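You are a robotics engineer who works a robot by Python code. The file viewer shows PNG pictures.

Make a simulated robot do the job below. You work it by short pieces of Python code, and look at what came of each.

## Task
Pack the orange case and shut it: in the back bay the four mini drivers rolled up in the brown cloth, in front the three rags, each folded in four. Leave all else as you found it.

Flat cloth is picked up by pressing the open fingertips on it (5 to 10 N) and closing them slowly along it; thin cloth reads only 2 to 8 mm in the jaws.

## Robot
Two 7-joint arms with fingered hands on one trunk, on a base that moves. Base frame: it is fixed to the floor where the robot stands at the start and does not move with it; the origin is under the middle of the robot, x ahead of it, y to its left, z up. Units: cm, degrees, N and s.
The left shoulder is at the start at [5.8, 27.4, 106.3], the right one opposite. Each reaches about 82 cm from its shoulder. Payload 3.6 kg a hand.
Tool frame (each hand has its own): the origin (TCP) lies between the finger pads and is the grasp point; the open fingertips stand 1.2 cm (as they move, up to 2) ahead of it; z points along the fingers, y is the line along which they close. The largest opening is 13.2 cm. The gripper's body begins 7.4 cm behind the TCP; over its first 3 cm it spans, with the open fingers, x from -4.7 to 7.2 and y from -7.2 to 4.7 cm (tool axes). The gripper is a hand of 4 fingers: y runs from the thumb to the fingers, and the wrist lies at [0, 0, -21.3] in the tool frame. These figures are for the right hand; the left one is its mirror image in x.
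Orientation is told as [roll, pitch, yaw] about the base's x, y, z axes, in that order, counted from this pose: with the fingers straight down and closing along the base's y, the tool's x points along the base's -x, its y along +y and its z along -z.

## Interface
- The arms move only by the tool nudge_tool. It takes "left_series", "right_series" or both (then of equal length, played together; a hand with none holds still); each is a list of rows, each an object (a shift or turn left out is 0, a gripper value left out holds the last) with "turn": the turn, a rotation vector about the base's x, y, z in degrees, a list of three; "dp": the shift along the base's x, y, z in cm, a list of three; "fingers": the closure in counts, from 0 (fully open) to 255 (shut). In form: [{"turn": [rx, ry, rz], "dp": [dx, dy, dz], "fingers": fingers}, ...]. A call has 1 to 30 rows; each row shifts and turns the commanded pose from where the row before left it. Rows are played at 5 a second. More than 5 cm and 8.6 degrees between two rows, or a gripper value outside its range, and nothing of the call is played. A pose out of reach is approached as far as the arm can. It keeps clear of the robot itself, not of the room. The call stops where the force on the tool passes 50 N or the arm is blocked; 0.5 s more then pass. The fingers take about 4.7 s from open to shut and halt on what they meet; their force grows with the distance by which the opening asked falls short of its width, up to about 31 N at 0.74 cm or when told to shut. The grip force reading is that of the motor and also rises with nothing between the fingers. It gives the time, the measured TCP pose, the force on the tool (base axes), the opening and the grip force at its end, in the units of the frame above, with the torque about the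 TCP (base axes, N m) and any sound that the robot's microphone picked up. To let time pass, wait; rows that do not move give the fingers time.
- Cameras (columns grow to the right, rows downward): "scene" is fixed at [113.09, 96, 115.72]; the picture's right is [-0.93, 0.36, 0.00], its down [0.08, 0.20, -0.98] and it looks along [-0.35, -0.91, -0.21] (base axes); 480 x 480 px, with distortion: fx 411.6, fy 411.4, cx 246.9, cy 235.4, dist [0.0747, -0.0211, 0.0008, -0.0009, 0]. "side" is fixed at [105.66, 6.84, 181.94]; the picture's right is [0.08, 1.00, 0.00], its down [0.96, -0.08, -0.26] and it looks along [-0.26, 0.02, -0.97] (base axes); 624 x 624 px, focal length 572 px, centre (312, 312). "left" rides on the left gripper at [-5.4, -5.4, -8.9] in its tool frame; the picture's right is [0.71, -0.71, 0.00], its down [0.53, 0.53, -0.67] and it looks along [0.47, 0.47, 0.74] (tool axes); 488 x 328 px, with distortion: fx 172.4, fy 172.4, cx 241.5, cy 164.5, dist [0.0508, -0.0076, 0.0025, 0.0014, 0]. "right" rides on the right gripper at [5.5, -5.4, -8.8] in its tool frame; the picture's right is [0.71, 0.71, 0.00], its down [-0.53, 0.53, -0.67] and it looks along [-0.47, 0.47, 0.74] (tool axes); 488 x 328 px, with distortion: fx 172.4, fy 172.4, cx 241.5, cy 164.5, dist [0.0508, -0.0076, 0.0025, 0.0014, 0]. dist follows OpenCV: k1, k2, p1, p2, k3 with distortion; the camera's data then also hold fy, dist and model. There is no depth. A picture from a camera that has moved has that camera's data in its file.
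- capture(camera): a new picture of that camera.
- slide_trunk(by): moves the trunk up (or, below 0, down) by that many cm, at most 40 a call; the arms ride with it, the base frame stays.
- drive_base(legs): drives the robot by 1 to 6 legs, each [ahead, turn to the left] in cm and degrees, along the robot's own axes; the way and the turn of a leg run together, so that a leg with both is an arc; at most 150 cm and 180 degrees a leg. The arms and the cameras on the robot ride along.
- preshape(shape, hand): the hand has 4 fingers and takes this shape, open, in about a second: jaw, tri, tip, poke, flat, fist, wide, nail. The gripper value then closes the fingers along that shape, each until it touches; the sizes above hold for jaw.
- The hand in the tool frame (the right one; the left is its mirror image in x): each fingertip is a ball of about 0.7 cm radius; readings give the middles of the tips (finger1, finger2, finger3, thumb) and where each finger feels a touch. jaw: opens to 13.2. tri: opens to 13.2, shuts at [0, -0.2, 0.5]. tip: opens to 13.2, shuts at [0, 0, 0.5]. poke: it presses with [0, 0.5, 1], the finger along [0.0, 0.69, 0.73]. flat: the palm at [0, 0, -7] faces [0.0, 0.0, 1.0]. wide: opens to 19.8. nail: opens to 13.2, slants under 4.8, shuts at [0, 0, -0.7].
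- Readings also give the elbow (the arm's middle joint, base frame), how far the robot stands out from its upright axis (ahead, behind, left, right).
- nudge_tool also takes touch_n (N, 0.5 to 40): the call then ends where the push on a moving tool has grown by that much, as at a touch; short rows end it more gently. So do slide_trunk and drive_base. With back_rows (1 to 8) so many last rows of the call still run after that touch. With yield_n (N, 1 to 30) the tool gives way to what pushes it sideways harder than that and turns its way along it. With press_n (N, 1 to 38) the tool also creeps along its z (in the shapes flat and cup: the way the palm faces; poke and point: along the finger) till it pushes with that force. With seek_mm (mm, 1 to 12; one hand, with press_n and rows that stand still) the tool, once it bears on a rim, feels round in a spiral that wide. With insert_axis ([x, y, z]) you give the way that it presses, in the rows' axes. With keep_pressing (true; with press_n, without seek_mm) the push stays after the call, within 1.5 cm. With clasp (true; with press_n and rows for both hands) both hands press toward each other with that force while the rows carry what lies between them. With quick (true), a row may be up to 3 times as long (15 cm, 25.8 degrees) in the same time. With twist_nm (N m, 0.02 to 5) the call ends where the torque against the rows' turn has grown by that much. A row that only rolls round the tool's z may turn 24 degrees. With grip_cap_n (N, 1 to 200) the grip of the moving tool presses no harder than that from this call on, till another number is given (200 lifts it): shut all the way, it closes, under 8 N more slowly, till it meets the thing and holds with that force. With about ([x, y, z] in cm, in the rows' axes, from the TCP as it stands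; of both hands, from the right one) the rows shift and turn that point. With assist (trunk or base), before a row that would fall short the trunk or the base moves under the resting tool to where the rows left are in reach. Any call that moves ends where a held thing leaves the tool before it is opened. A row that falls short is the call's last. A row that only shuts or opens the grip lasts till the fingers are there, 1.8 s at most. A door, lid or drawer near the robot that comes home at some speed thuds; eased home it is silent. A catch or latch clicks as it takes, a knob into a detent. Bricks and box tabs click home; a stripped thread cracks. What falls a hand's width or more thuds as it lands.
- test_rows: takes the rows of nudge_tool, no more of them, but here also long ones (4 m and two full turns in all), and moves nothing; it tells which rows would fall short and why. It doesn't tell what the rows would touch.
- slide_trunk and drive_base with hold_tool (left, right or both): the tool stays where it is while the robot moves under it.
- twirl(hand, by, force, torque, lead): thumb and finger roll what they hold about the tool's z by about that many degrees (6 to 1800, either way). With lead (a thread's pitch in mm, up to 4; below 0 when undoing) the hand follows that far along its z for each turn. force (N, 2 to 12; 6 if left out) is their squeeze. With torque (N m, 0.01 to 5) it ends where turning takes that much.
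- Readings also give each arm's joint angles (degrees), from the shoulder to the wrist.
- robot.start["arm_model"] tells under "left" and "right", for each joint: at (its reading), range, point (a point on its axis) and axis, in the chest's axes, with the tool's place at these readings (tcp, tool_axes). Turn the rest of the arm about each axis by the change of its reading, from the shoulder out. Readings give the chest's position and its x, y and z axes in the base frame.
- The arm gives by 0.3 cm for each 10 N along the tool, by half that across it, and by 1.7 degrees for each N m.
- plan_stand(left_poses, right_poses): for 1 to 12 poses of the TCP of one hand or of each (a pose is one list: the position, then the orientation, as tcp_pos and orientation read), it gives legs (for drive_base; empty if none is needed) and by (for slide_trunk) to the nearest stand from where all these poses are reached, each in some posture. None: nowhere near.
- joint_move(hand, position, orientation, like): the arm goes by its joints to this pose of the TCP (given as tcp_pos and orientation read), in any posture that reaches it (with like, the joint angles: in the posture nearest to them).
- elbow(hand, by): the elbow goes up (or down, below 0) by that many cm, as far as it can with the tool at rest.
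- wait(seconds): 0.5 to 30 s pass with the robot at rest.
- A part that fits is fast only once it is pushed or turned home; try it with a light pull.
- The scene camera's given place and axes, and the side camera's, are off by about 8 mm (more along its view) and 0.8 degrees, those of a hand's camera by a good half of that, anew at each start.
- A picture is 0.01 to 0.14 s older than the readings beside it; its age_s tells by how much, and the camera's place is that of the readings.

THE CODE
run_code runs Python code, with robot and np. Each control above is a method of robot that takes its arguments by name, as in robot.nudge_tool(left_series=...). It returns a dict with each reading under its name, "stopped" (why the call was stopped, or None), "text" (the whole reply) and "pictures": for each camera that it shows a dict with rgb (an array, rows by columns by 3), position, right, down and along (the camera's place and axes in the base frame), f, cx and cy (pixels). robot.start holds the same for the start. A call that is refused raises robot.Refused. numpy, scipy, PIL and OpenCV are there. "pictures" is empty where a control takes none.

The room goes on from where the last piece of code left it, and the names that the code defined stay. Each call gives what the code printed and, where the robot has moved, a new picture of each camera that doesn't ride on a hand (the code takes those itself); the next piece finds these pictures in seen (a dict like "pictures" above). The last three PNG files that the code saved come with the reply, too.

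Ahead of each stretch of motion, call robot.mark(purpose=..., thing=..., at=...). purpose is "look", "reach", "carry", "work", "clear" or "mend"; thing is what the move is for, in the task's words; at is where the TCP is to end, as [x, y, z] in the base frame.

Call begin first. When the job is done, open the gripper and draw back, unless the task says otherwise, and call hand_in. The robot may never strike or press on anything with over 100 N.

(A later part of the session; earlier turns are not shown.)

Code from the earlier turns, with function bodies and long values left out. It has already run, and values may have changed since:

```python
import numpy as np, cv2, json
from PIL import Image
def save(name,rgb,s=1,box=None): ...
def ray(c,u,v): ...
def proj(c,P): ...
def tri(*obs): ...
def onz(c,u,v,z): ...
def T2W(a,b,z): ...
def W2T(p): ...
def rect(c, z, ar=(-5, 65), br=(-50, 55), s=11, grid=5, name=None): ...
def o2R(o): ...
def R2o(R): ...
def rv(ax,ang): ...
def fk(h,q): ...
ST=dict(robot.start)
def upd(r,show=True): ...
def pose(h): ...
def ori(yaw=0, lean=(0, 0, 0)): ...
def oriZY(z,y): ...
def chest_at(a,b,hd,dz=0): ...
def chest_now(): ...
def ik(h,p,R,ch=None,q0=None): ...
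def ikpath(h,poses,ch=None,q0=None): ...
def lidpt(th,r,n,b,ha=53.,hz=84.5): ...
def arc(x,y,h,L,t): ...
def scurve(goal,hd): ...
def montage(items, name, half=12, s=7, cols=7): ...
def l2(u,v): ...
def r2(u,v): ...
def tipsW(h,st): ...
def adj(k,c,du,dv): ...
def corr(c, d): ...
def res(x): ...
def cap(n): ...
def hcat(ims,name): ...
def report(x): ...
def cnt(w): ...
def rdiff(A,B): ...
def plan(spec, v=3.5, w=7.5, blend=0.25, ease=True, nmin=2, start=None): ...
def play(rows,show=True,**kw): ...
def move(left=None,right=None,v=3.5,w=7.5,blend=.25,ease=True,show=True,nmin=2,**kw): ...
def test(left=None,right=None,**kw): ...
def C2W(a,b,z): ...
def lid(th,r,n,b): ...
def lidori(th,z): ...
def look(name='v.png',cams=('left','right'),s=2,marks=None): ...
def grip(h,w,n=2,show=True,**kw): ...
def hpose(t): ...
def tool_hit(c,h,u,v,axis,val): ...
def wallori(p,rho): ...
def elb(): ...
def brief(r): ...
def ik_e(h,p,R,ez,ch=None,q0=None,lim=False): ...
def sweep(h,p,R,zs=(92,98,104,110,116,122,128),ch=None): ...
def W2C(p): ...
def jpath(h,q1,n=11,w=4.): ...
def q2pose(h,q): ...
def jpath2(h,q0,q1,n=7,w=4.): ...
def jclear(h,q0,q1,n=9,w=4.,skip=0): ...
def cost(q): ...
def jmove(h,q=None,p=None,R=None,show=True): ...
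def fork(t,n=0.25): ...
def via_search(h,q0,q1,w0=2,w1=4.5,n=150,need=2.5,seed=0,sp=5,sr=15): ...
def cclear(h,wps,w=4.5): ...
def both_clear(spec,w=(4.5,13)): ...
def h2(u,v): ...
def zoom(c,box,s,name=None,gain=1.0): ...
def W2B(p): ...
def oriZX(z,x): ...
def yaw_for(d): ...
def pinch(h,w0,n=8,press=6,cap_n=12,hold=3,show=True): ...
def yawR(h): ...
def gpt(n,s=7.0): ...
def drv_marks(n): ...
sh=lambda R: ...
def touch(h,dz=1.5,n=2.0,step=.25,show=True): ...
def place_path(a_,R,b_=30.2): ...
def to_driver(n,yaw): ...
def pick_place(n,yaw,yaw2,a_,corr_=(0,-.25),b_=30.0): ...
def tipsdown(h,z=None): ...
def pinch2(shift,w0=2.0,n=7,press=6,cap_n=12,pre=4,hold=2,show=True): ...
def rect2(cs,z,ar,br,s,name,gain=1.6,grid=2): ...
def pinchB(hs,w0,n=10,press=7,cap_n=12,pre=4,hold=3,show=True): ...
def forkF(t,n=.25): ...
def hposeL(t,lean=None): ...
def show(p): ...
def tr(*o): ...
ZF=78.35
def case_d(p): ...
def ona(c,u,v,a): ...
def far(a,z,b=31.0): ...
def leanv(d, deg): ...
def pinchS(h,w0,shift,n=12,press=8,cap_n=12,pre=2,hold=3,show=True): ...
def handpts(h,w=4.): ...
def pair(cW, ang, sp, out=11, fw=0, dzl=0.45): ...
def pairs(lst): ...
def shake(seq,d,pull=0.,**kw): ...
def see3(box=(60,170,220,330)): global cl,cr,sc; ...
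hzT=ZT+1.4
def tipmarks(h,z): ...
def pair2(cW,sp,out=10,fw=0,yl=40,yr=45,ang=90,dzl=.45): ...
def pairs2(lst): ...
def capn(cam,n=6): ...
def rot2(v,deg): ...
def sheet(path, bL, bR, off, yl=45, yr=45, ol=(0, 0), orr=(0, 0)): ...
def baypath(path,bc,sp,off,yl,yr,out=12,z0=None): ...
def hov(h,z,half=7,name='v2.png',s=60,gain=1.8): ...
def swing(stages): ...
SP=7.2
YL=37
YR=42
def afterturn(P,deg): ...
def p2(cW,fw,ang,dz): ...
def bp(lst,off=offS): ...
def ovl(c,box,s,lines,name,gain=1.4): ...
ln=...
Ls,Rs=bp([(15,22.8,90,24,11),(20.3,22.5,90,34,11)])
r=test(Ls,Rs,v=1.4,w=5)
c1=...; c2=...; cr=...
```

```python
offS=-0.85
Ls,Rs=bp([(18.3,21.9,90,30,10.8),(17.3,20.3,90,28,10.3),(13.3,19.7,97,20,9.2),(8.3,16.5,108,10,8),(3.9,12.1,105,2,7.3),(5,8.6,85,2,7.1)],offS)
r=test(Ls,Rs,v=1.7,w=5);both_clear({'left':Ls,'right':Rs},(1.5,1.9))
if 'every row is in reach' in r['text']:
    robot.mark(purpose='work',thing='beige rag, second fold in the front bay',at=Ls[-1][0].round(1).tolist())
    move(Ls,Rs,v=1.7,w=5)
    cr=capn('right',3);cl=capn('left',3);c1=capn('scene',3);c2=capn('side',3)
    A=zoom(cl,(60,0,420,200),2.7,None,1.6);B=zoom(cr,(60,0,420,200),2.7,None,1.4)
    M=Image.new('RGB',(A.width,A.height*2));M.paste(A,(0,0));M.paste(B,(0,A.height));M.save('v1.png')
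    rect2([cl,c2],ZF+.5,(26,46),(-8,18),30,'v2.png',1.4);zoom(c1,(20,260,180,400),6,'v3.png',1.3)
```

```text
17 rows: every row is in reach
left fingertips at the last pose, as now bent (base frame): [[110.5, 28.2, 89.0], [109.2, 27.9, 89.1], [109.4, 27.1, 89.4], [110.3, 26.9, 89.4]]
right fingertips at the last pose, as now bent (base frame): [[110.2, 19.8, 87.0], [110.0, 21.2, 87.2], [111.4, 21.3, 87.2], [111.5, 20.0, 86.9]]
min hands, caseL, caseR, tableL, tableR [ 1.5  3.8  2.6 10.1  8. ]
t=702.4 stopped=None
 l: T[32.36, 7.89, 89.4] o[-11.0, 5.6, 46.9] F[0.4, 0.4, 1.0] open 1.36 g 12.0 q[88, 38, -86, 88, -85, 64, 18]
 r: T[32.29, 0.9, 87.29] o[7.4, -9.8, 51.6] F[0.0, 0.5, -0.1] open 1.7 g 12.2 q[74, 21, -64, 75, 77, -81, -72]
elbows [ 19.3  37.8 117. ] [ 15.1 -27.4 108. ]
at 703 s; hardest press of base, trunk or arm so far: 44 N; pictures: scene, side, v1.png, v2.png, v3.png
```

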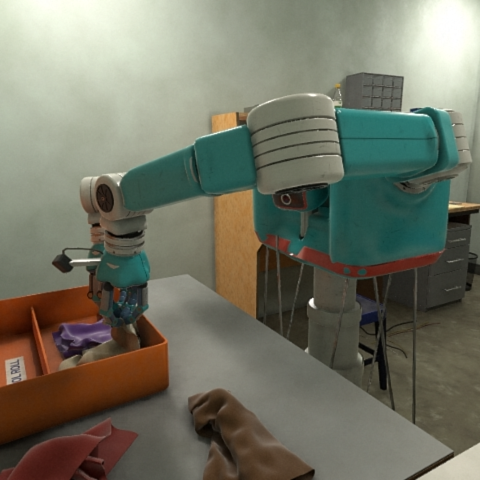

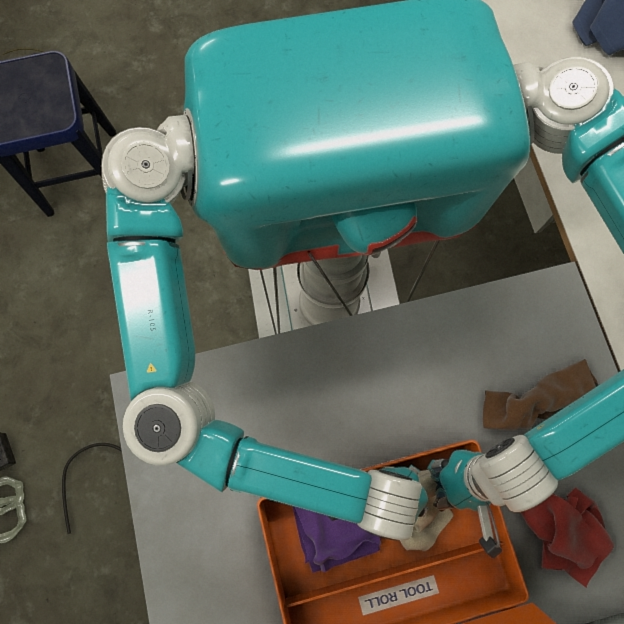

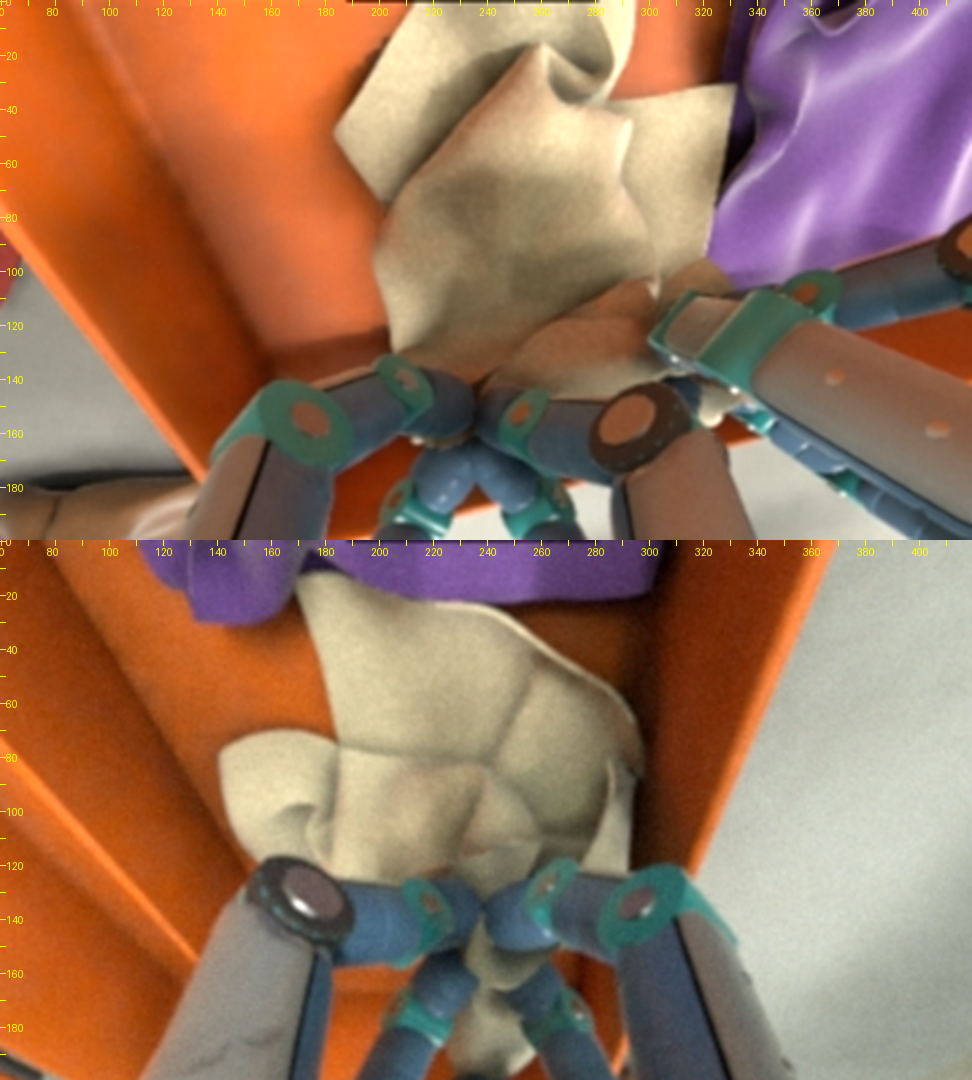

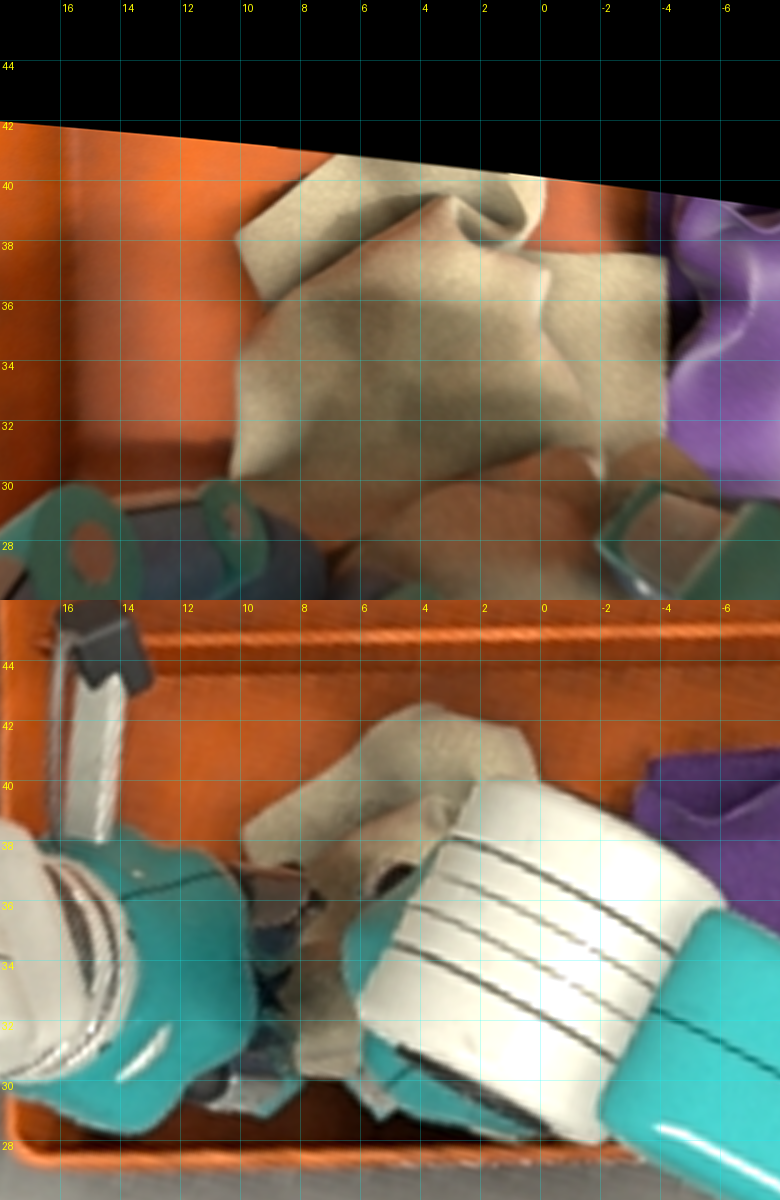

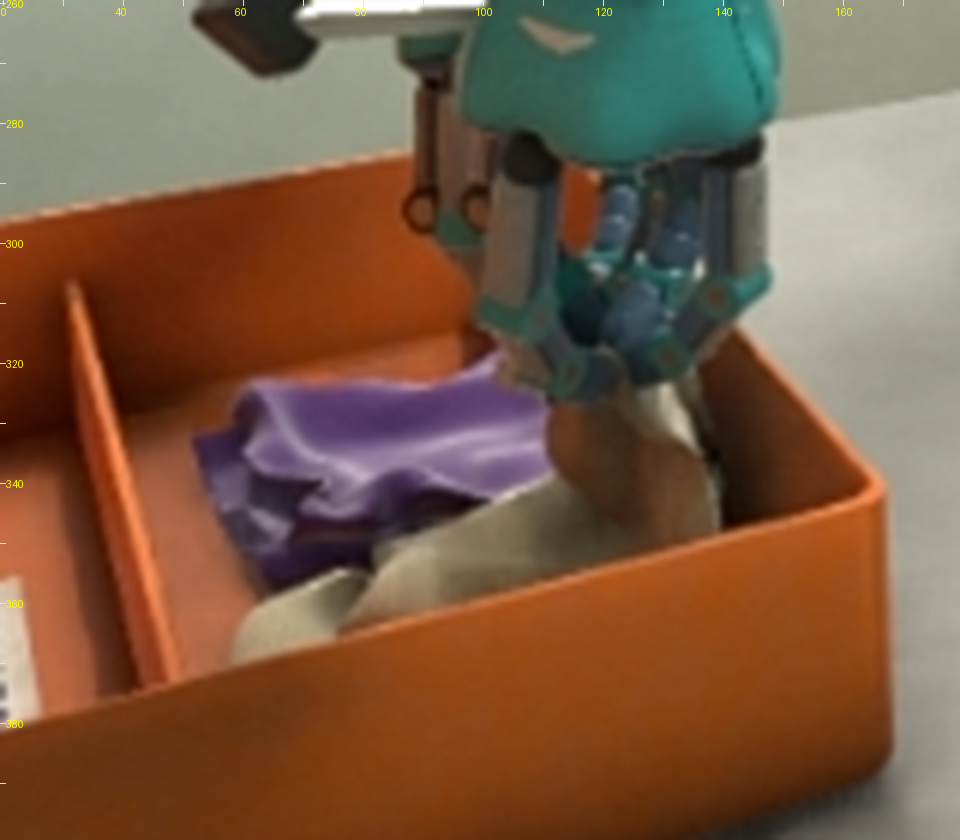

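```python
Ls,Rs=bp([(6.5,14,90,5,7.5),(9.5,22,90,12,8.5),(13,29,90,20,9.5),(21.6,29.2,90,36,10),(22,26.5,90,38,10)],offS)
r=test(Ls,Rs,v=2.2,w=5);both_clear({'left':Ls,'right':Rs},(1.5,1.9));ikpath('right',Rs)
if 'every row is in reach' in r['text']:
    robot.mark(purpose='mend',thing='beige rag, lift and hang its end behind the divider',at=Ls[-1][0].round(1).tolist())
    move(Ls,Rs,v=2.2,w=5);robot.wait(seconds=.6)
    cr=capn('right',3);c1=capn('scene',3);c2=capn('side',3)
    ovl(c1,(0,220,120,400),5,ln,'v2.png');ovl(cr,(220,0,440,150),4.5,ln,'v1.png');ovl(c2,(360,500,530,624),6,ln,'v3.png',1.3)
```

```text
18 rows: every row is in reach
left fingertips at the last pose, as now bent (base frame): [[126.7, 34.1, 107.5], [125.6, 33.7, 106.8], [125.7, 33.0, 107.2], [126.4, 32.8, 107.6]]
right fingertips at the last pose, as now bent (base frame): [[126.8, 25.8, 104.6], [126.6, 27.1, 104.7], [127.7, 27.1, 105.6], [128.0, 25.8, 105.3]]
min hands, caseL, caseR, tableL, tableR [ 1.5  3.2  3.  10.9  8.7]
r [33.9  1.4 92.7] err 0.0 0.0 [ 79  22 -62  74  78 -83 -72] elbow [ 16. -27. 111.]
r [ 36.9   2.4 100.7] err 0.0 0.0 [ 87  22 -59  71  78 -85 -72] elbow [ 16. -25. 116.]
r [ 40.3   3.5 107.7] err 0.0 0.0 [ 95  20 -58  64  76 -85 -75] elbow [ 16. -23. 120.]
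r [ 48.9   4.1 107.9] err 0.0 0.0 [ 97  14 -62  49  66 -68 -81] elbow [ 16. -20. 120.]
r [ 49.3   4.1 105.2] err 0.0 0.0 [ 94  15 -64  52  62 -65 -78] elbow [ 16. -21. 118.]
t=706.7 stopped=None
 l: T[49.25, 11.17, 107.29] o[-34.4, -21.3, 53.5] F[0.3, 0.5, 0.9] open 1.36 g 11.6 q[100, 42, -84, 77, -103, 58, 14]
 r: T[49.41, 4.07, 105.23] o[-19.9, -35.5, 58.4] F[0.3, 0.6, -0.6] open 1.68 g 12.0 q[94, 15, -63, 52, 61, -66, -78]
elbows [ 18.3  38.1 124.6] [ 16.3 -20.6 117.7]
at 708 s; hardest press of base, trunk or arm so far: 44 N; pictures: scene, side, v2.png, v1.png, v3.png
```

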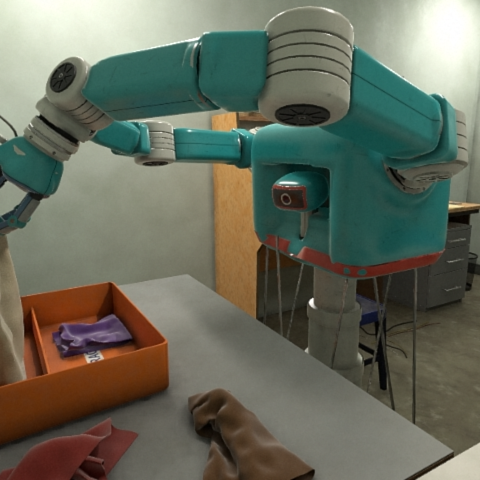

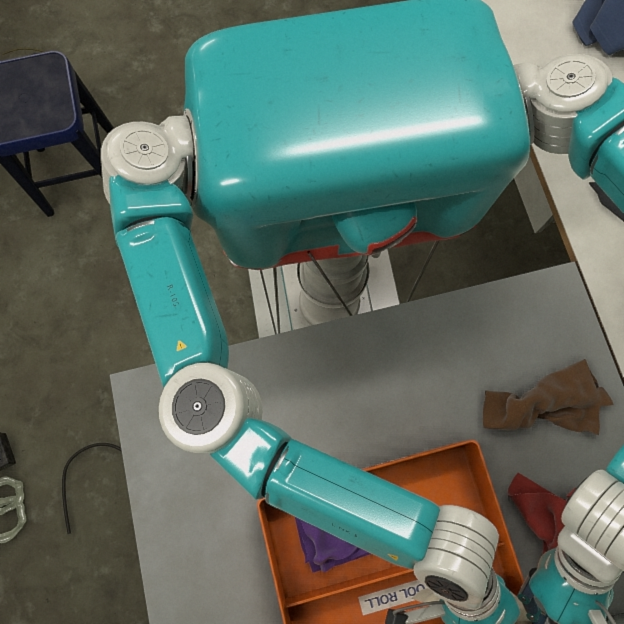

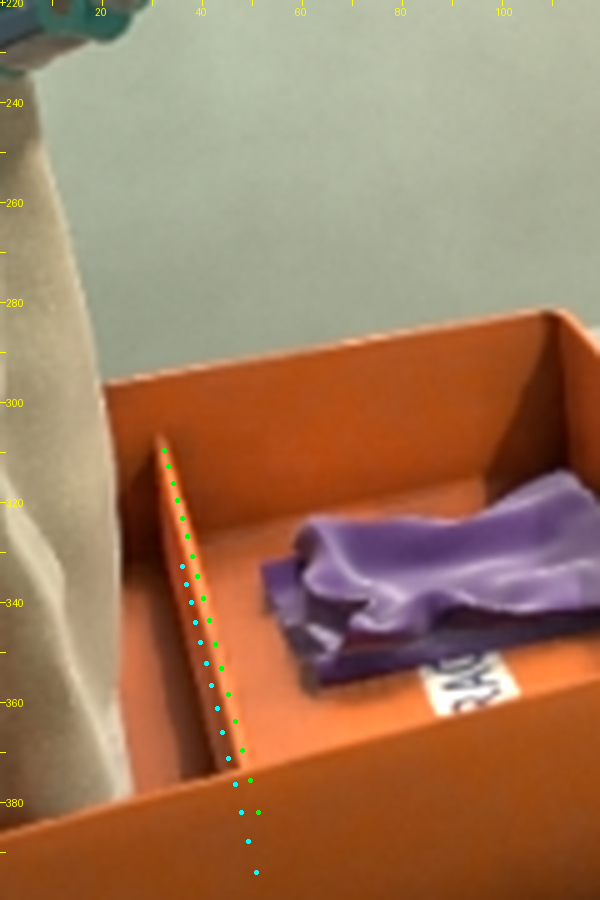

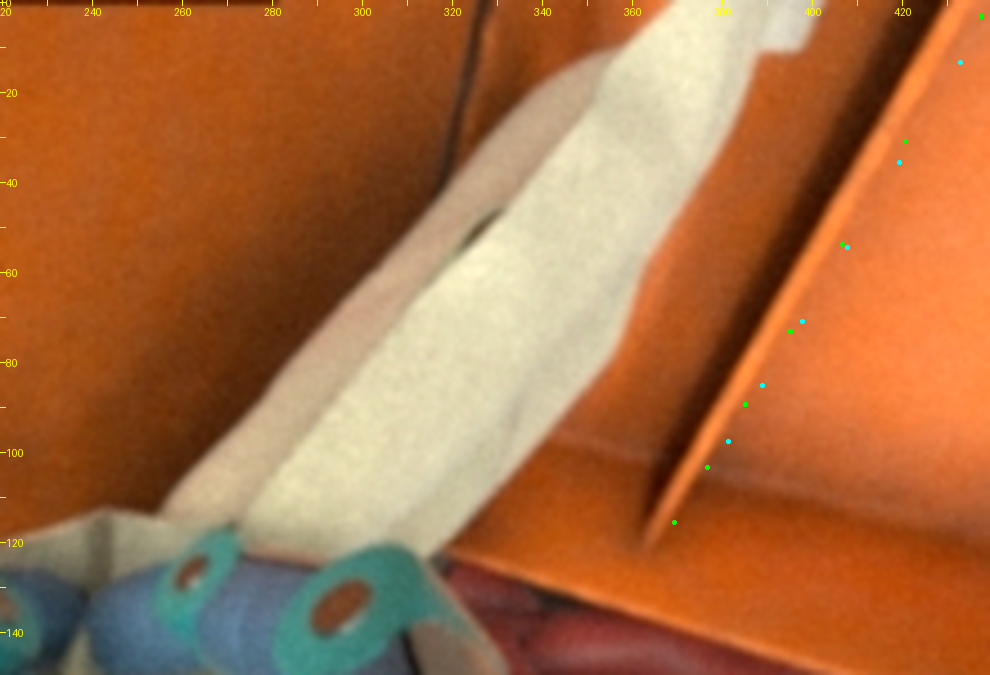

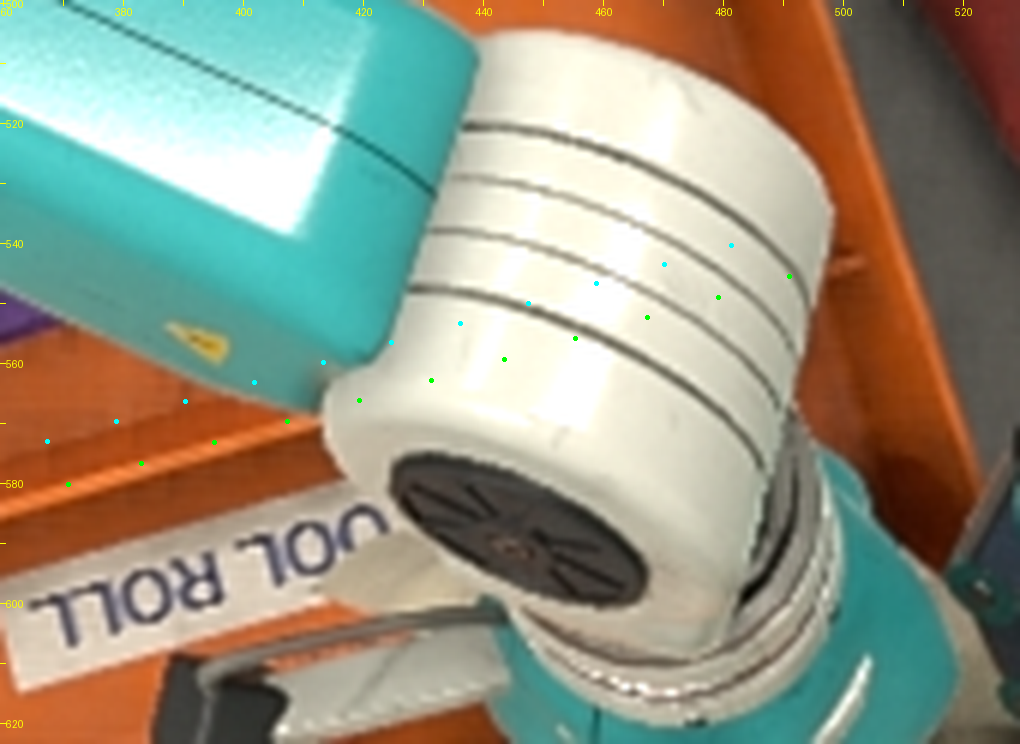

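```python
Ls,Rs=bp([(20.5,22.7,90,34,10),(13.2,22.1,100,26,9.8),(7.05,20,120,20,9.3),(3.6,17.8,130,16,9.0)],offS)
r=test(Ls,Rs,v=1.8,w=5);both_clear({'left':Ls,'right':Rs},(1.5,1.9))
if 'every row is in reach' in r['text']:
    robot.mark(purpose='work',thing='beige rag, draw it flat over the divider',at=Ls[-1][0].round(1).tolist())
    move(Ls,Rs,v=1.8,w=5)
    cr=capn('right',3);cl=capn('left',3);c1=capn('scene',3);c2=capn('side',3)
    A=zoom(cl,(60,0,420,200),2.7,None,1.6);B=zoom(cr,(60,0,420,200),2.7,None,1.4)
    M=Image.new('RGB',(A.width,A.height*2));M.paste(A,(0,0));M.paste(B,(0,A.height));M.save('v1.png')
    zoom(c1,(0,240,180,400),5,'v2.png',1.3);ovl(c2,(360,460,530,624),6,ln,'v3.png',1.3)
```

```text
15 rows: every row is in reach
left fingertips at the last pose, as now bent (base frame): [[108.2, 29.7, 98.3], [106.9, 29.4, 98.1], [107.1, 28.6, 98.4], [108.0, 28.4, 98.6]]
right fingertips at the last pose, as now bent (base frame): [[109.1, 21.7, 96.2], [108.9, 23.0, 96.3], [110.3, 23.1, 96.7], [110.5, 21.8, 96.4]]
min hands, caseL, caseR, tableL, tableR [ 1.6  3.4  3.2 18.9 17.1]
t=711.3 stopped=None
 l: T[30.28, 9.77, 98.49] o[-19.3, -5.3, 48.1] F[0.4, 0.4, 1.1] open 1.36 g 12.4 q[98, 48, -86, 109, -95, 65, 35]
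 r: T[31.37, 2.87, 96.68] o[-2.1, -19.8, 52.4] F[0.3, 0.5, -0.4] open 1.52 g 11.6 q[82, 26, -64, 92, 71, -82, -57]
elbows [ 17.4  41.8 123.8] [ 15.9 -28.6 113.2]
at 712 s; hardest press of base, trunk or arm so far: 44 N; pictures: scene, side, v1.png, v2.png, v3.png
```

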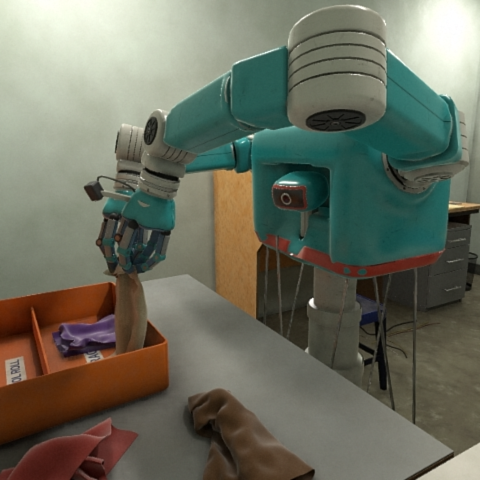

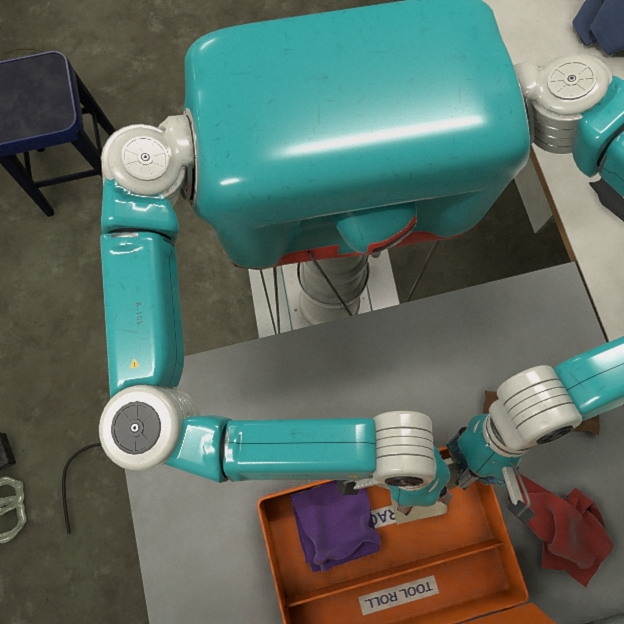

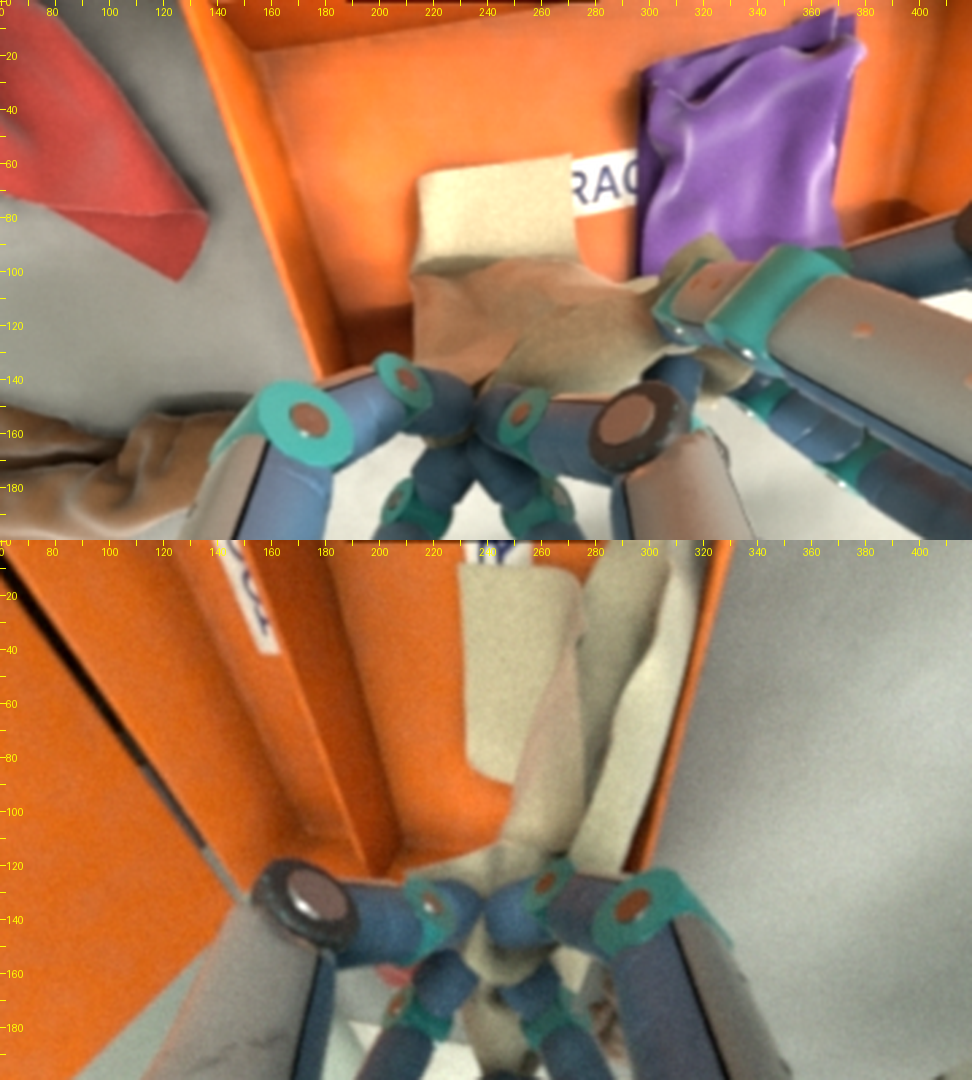

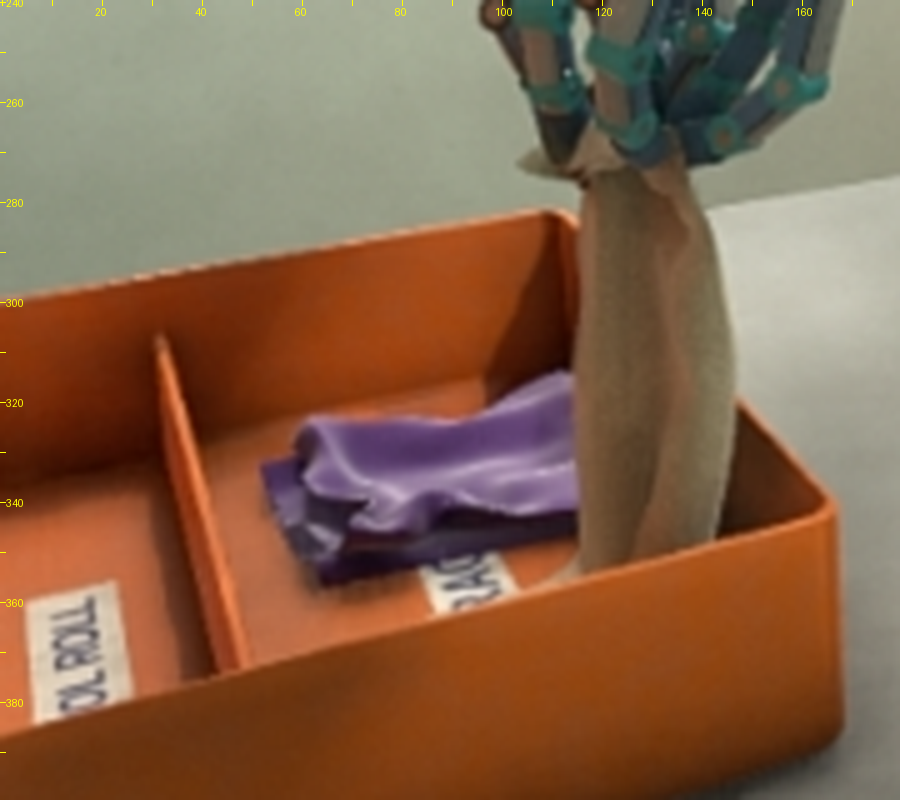

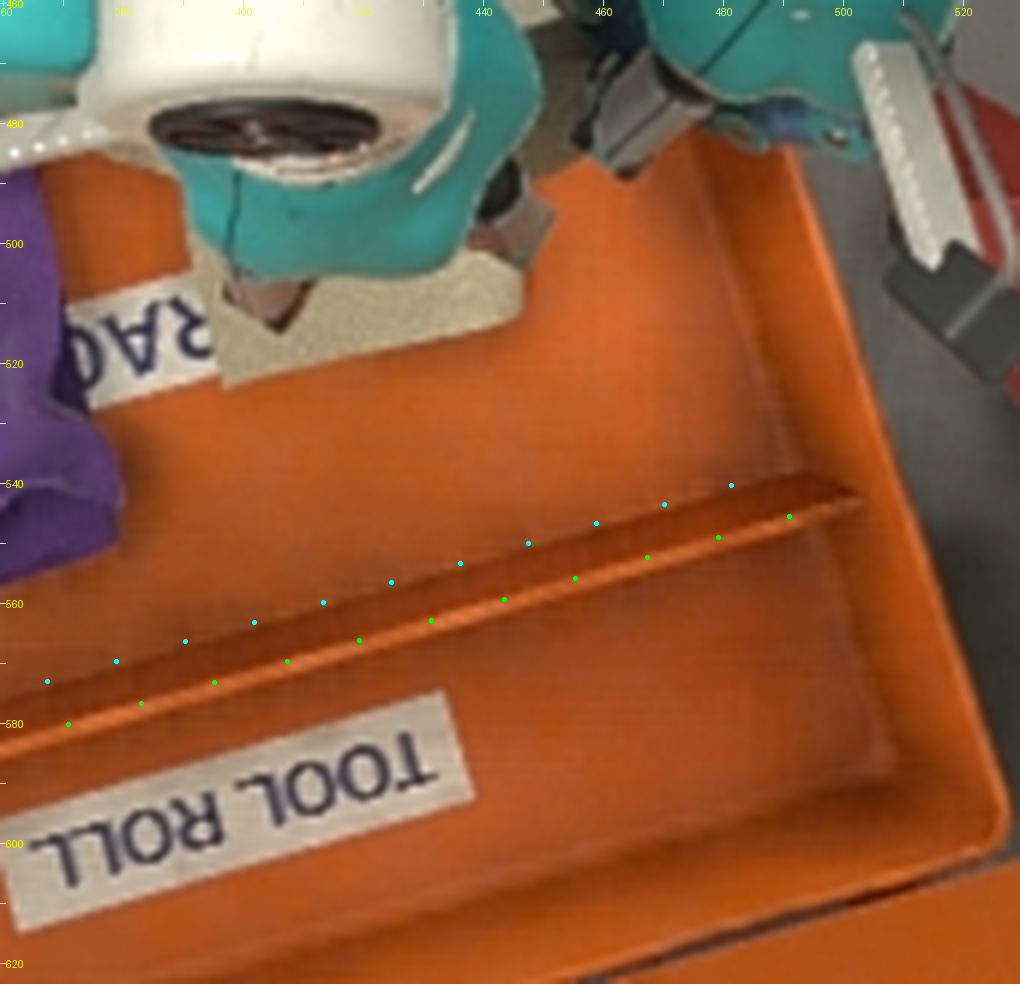

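```python
zoom(cr,(200,0,340,140),7,'v1.png',1.3)
rect2([c2],ZF+.3,(24,44),(-8,16),40,'v2.png',1.3)
for z in(78.6,80,82,84):
    print(z,[W2C(onz(cr,u,v,z)).round(1)[:2].tolist() for u,v in[(230,9),(272,12),(232,80),(281,0),(309,0),(318,10)]],W2C(onz(c2,374,482,z)).round(1)[:2])
```

```text
78.6 [[10.1, 2.6], [5.3, 2.9], [10.9, 10.7], [4.4, 2.0], [1.6, 2.1], [0.6, 2.8]] [2.6 1.1]
80 [[9.6, 2.2], [5.1, 2.5], [10.4, 9.9], [4.3, 1.7], [1.6, 1.8], [0.6, 2.5]] [2.5 1. ]
82 [[8.9, 1.8], [4.8, 2.1], [9.6, 8.8], [4.0, 1.3], [1.6, 1.3], [0.7, 2.0]] [2.4 0.8]
84 [[8.2, 1.3], [4.5, 1.6], [8.8, 7.7], [3.8, 0.8], [1.6, 0.9], [0.8, 1.5]] [2.3 0.6]
at 712 s; hardest press of base, trunk or arm so far: 44 N; pictures: v1.png, v2.png
```

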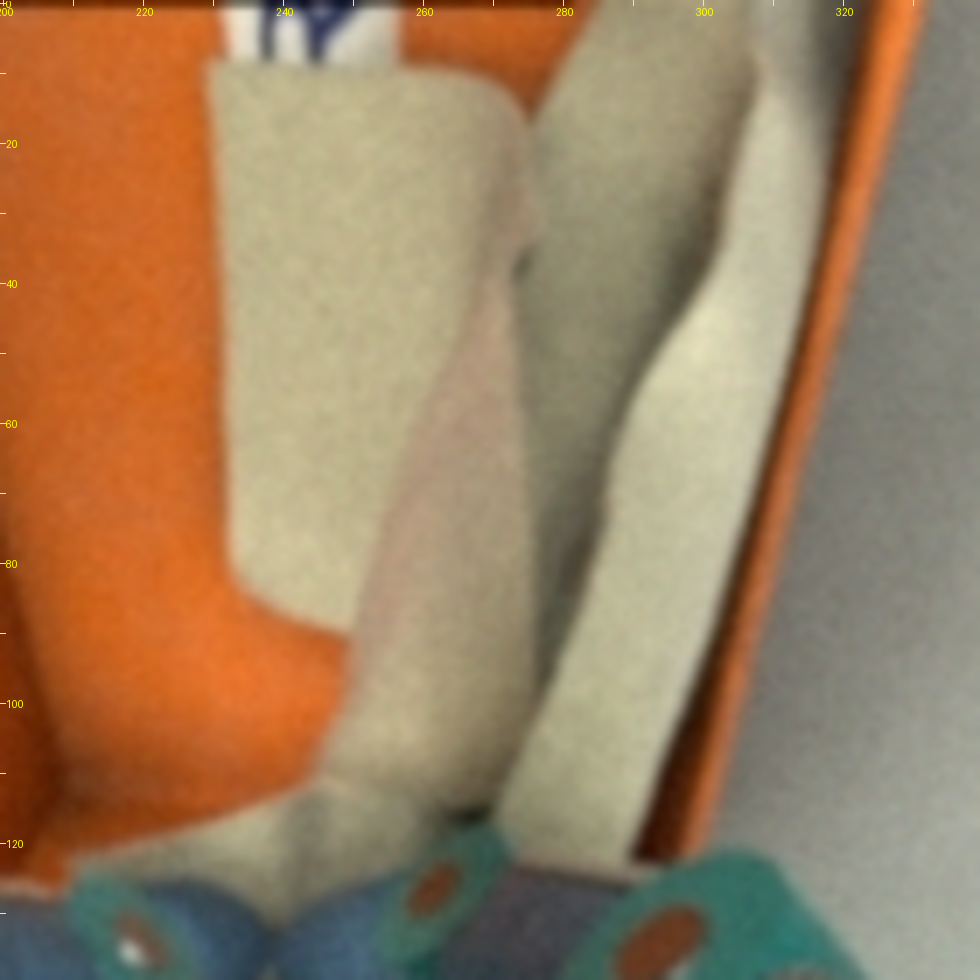

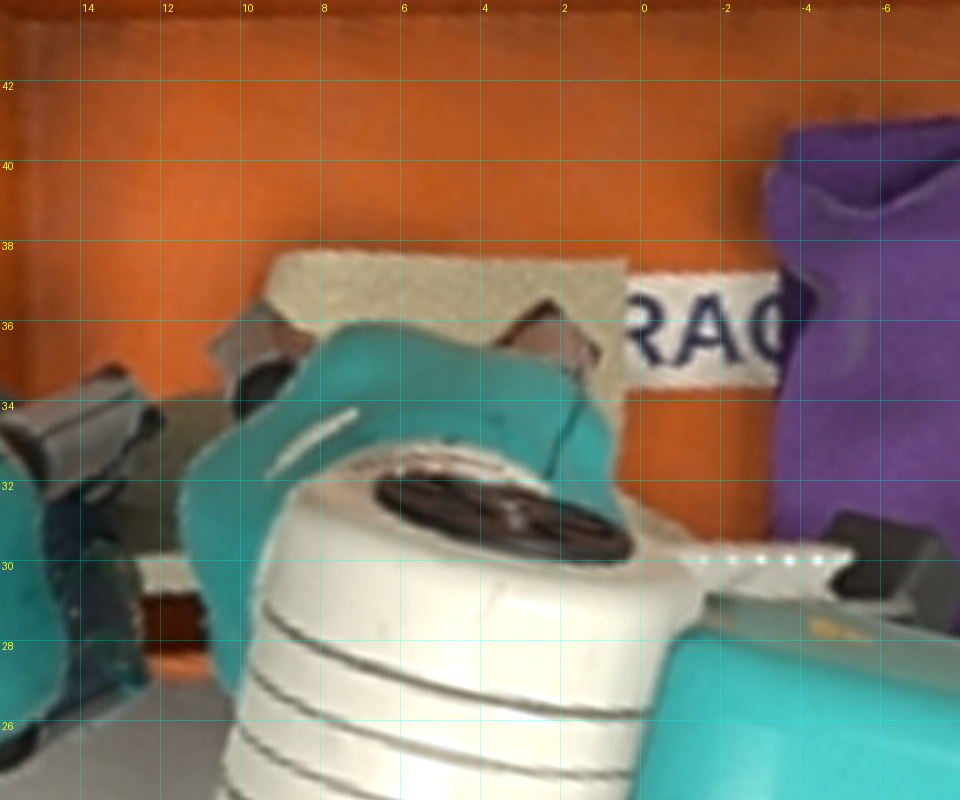

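```python
def tp(lst,off=None,out=12):
    # table-frame pair path: (a,h,tangent,fw,b)
    off=offS if off is None else off;L=[];R=[];w=np.sqrt(SP**2-(2*off)**2)
    for a,h,t,fw,b in lst:
        ta,tz=np.cos(np.radians(t)),np.sin(np.radians(t));vl=np.array([-fw,out]);vr=np.array([-fw,-out])
        L.append((T2W(a-off*ta,b+w/2,hzT+.225+h-off*tz),ori(YL,leanv(vl,np.linalg.norm(vl)))))
        R.append((T2W(a+off*ta,b-w/2,hzT-.225+h+off*tz),ori(YR,leanv(vr,np.linalg.norm(vr)))))
    return L,R
print(W2T(np.array(ST['chest position'])),ST['trunk travel left (down, up)'])
for fw in(-25,-45):
  for lst in([(31,32,90,0,6),(10,27,90,fw/2,6),(-3.5,24,90,fw,6)],[(31,32,90,0,6),(10,27,90,fw/2,6),(-3.5,24,90,fw,6),(-3.5,3,90,fw,6)]):
    Ls,Rs=tp(lst);rows=plan({'left':Ls,'right':Rs},v=4.5,w=8,ease=False);r=robot.test_rows(**rows);print(fw,len(rows['left_series']),r['text'].split('\n')[0][:600]);print()
```

```text
[-17.05592647   4.2915466  114.61      ] [-42.3, 25.3]
-25 11 left hand would fall short: row 11 (row 11: the arm would meet the robot's body; short by 4.2 cm and 4.0 degrees; the last pose is in reach with the trunk moved by 10.0 cm; with assist the robot looks for a place from which the rows are in reach)

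-25 16 left hand would fall short: row 11, 12, 13, 14, 15, 16 (row 11: the arm would meet the robot's body; short by 2.9 cm and 3.0 degrees; another posture of the arm reaches the last pose; with assist the robot looks for a place from which the rows are in reach)

-45 11 left hand would fall short: row 11 (row 11: the arm would meet the robot's body; short by 3.4 cm and 5.0 degrees; the last pose is in reach with the trunk moved by 10.0 cm; with assist the robot looks for a place from which the rows are in reach)

-45 16 left hand would fall short: row 11, 12 (row 11: the arm would meet the robot's body; short by 1.8 cm and 3.0 degrees; another posture of the arm reaches the last pose; with assist the robot looks for a place from which the rows are in reach)
at 712 s; hardest press of base, trunk or arm so far: 44 N; pictures: scene, side
```

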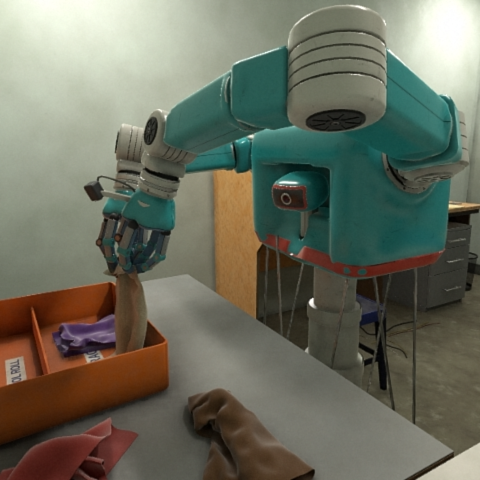

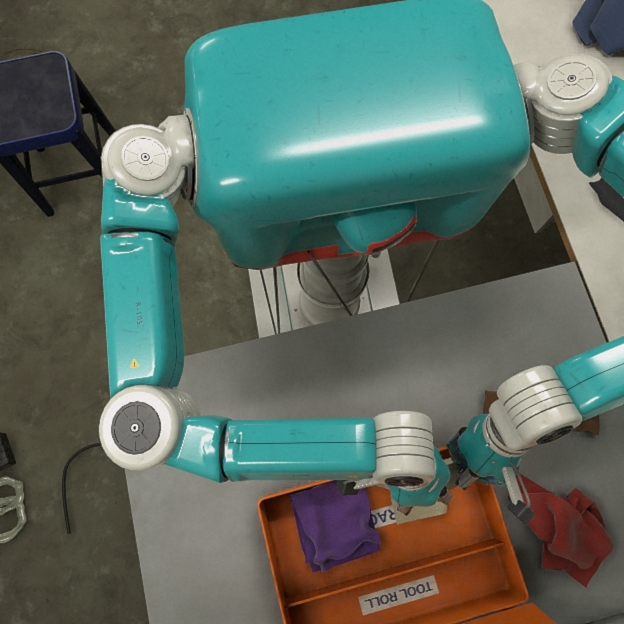

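```python
Ls,Rs=tp([(31,31,90,4,6),(22,31,90,-6,6),(9,25.5,90,-18,5.5),(2,21.5,90,-30,5.5),(-1.5,16,90,-38,5.5),(-3,9,90,-38,5.5),(-3,3,90,-36,5.5)])
r=test(Ls,Rs,v=3,w=6);both_clear({'left':Ls,'right':Rs},(1.5,1.9));ikpath('left',Ls);ikpath('right',Rs)
```

```text
24 rows: every row is in reach
left fingertips at the last pose, as now bent (base frame): [[75.0, 23.5, 82.5], [74.1, 23.4, 83.3], [74.4, 22.7, 83.6], [75.0, 22.3, 83.0]]
right fingertips at the last pose, as now bent (base frame): [[75.2, 15.4, 81.2], [75.0, 16.7, 81.5], [76.2, 16.9, 80.6], [76.2, 15.5, 80.4]]
min hands, caseL, caseR, tableL, tableR [ 1.5 11.5  9.7  3.5  1.3]
l [ 31.    9.5 111.3] err 0.0 0.0 [105  46 -74  89 -70  84  16] elbow [ 17.  40. 128.]
l [ 22.    9.5 111.3] err 0.0 0.0 [105  50 -71 102 -60  85  26] elbow [ 16.  41. 128.]
l [  9.    9.  105.8] err 0.0 0.0 [100  51 -72 123 -55  73  42] elbow [ 17.  42. 126.]
l [  2.    9.  101.8] err 0.0 0.0 [ 94  47 -75 131 -54  66  46] elbow [ 18.  42. 122.]
l [-1.5  9.  96.3] err 0.0 0.0 [ 86  43 -81 132 -59  60  45] elbow [ 19.  41. 117.]
l [-3.   9.  89.3] err 0.0 0.0 [ 79  39 -90 131 -71  55  46] elbow [ 19.  40. 113.]
l [-3.   9.  83.3] err 0.0 0.0 [ 74  35 -96 127 -81  52  45] elbow [ 18.  39. 109.]
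r [ 31.    2.5 109.2] err 0.0 0.0 [ 94  24 -53  75  90 -98 -65] elbow [ 16. -26. 120.]
r [ 22.    2.5 109.2] err 0.0 0.0 [  91   26  -51   90  101 -101  -51] elbow [ 16. -27. 119.]
r [  9.    2.  103.7] err 0.0 0.0 [ 82  27 -52 113 108 -95 -32] elbow [ 16. -30. 114.]
r [ 2.   2.  99.7] err 0.0 0.0 [ 73  25 -56 120 110 -90 -27] elbow [ 15. -30. 109.]
r [-1.5  2.  94.2] err 0.0 0.0 [ 65  24 -63 121 107 -86 -29] elbow [ 13. -30. 104.]
r [-3.   2.  87.2] err 0.0 0.0 [ 58  23 -71 119  97 -83 -34] elbow [ 11. -31. 100.]
r [-3.   2.  81.2] err 0.0 0.0 [ 54  23 -77 115  90 -79 -39] elbow [  9. -31.  98.]
at 712 s; hardest press of base, trunk or arm so far: 44 N; pictures: scene, side
```

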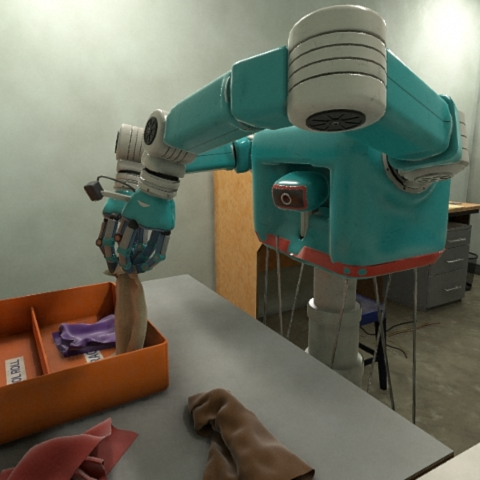

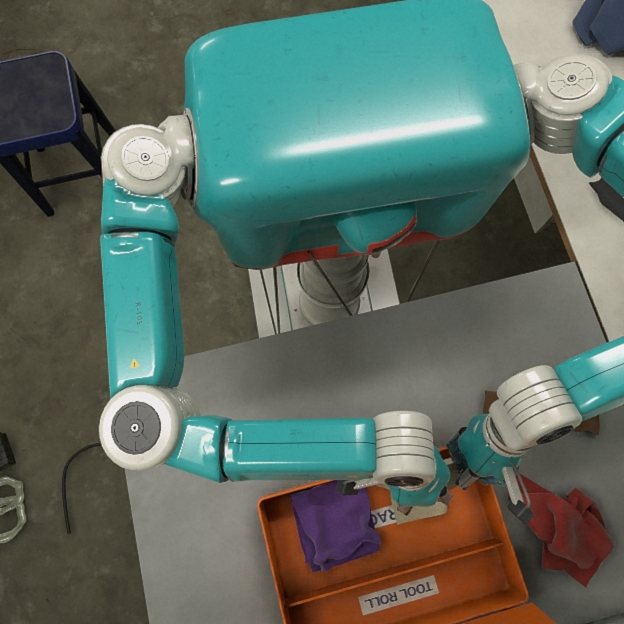

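```python
Ls,Rs=tp([(31,31,90,4,6),(22,31,90,-6,6),(9,25.5,90,-18,5.5),(2,21.5,90,-30,5.5),(-1.5,16,90,-38,5.5),(-3,9,90,-38,5.5),(-2.8,3.8,90,-34,5.5)])
robot.mark(purpose='mend',thing='beige rag, hang it at the table edge to draw it flat',at=Ls[-1][0].round(1).tolist())
move(Ls,Rs,v=3,w=6)
cs=look('v1.png',('left','right'),2);c1=capn('scene',3);zoom(c1,(220,260,380,460),5,'v2.png',1.4)
```

```text
t=717.0 stopped=None
 l: T[-2.9, 8.96, 84.15] o[12.6, 34.4, 50.2] F[0.7, 0.2, 1.0] open 1.36 g 11.6 q[79, 36, -98, 129, -81, 49, 48]
 r: T[-2.75, 2.01, 82.03] o[32.6, 16.4, 55.9] F[-0.2, 0.2, 0.1] open 1.45 g 11.7 q[54, 23, -76, 117, 88, -81, -37]
elbows [ 18.7  38.6 111.3] [  9.6 -31.1  97.9]
at 718 s; hardest press of base, trunk or arm so far: 44 N; pictures: scene, side, v1.png, v2.png
```

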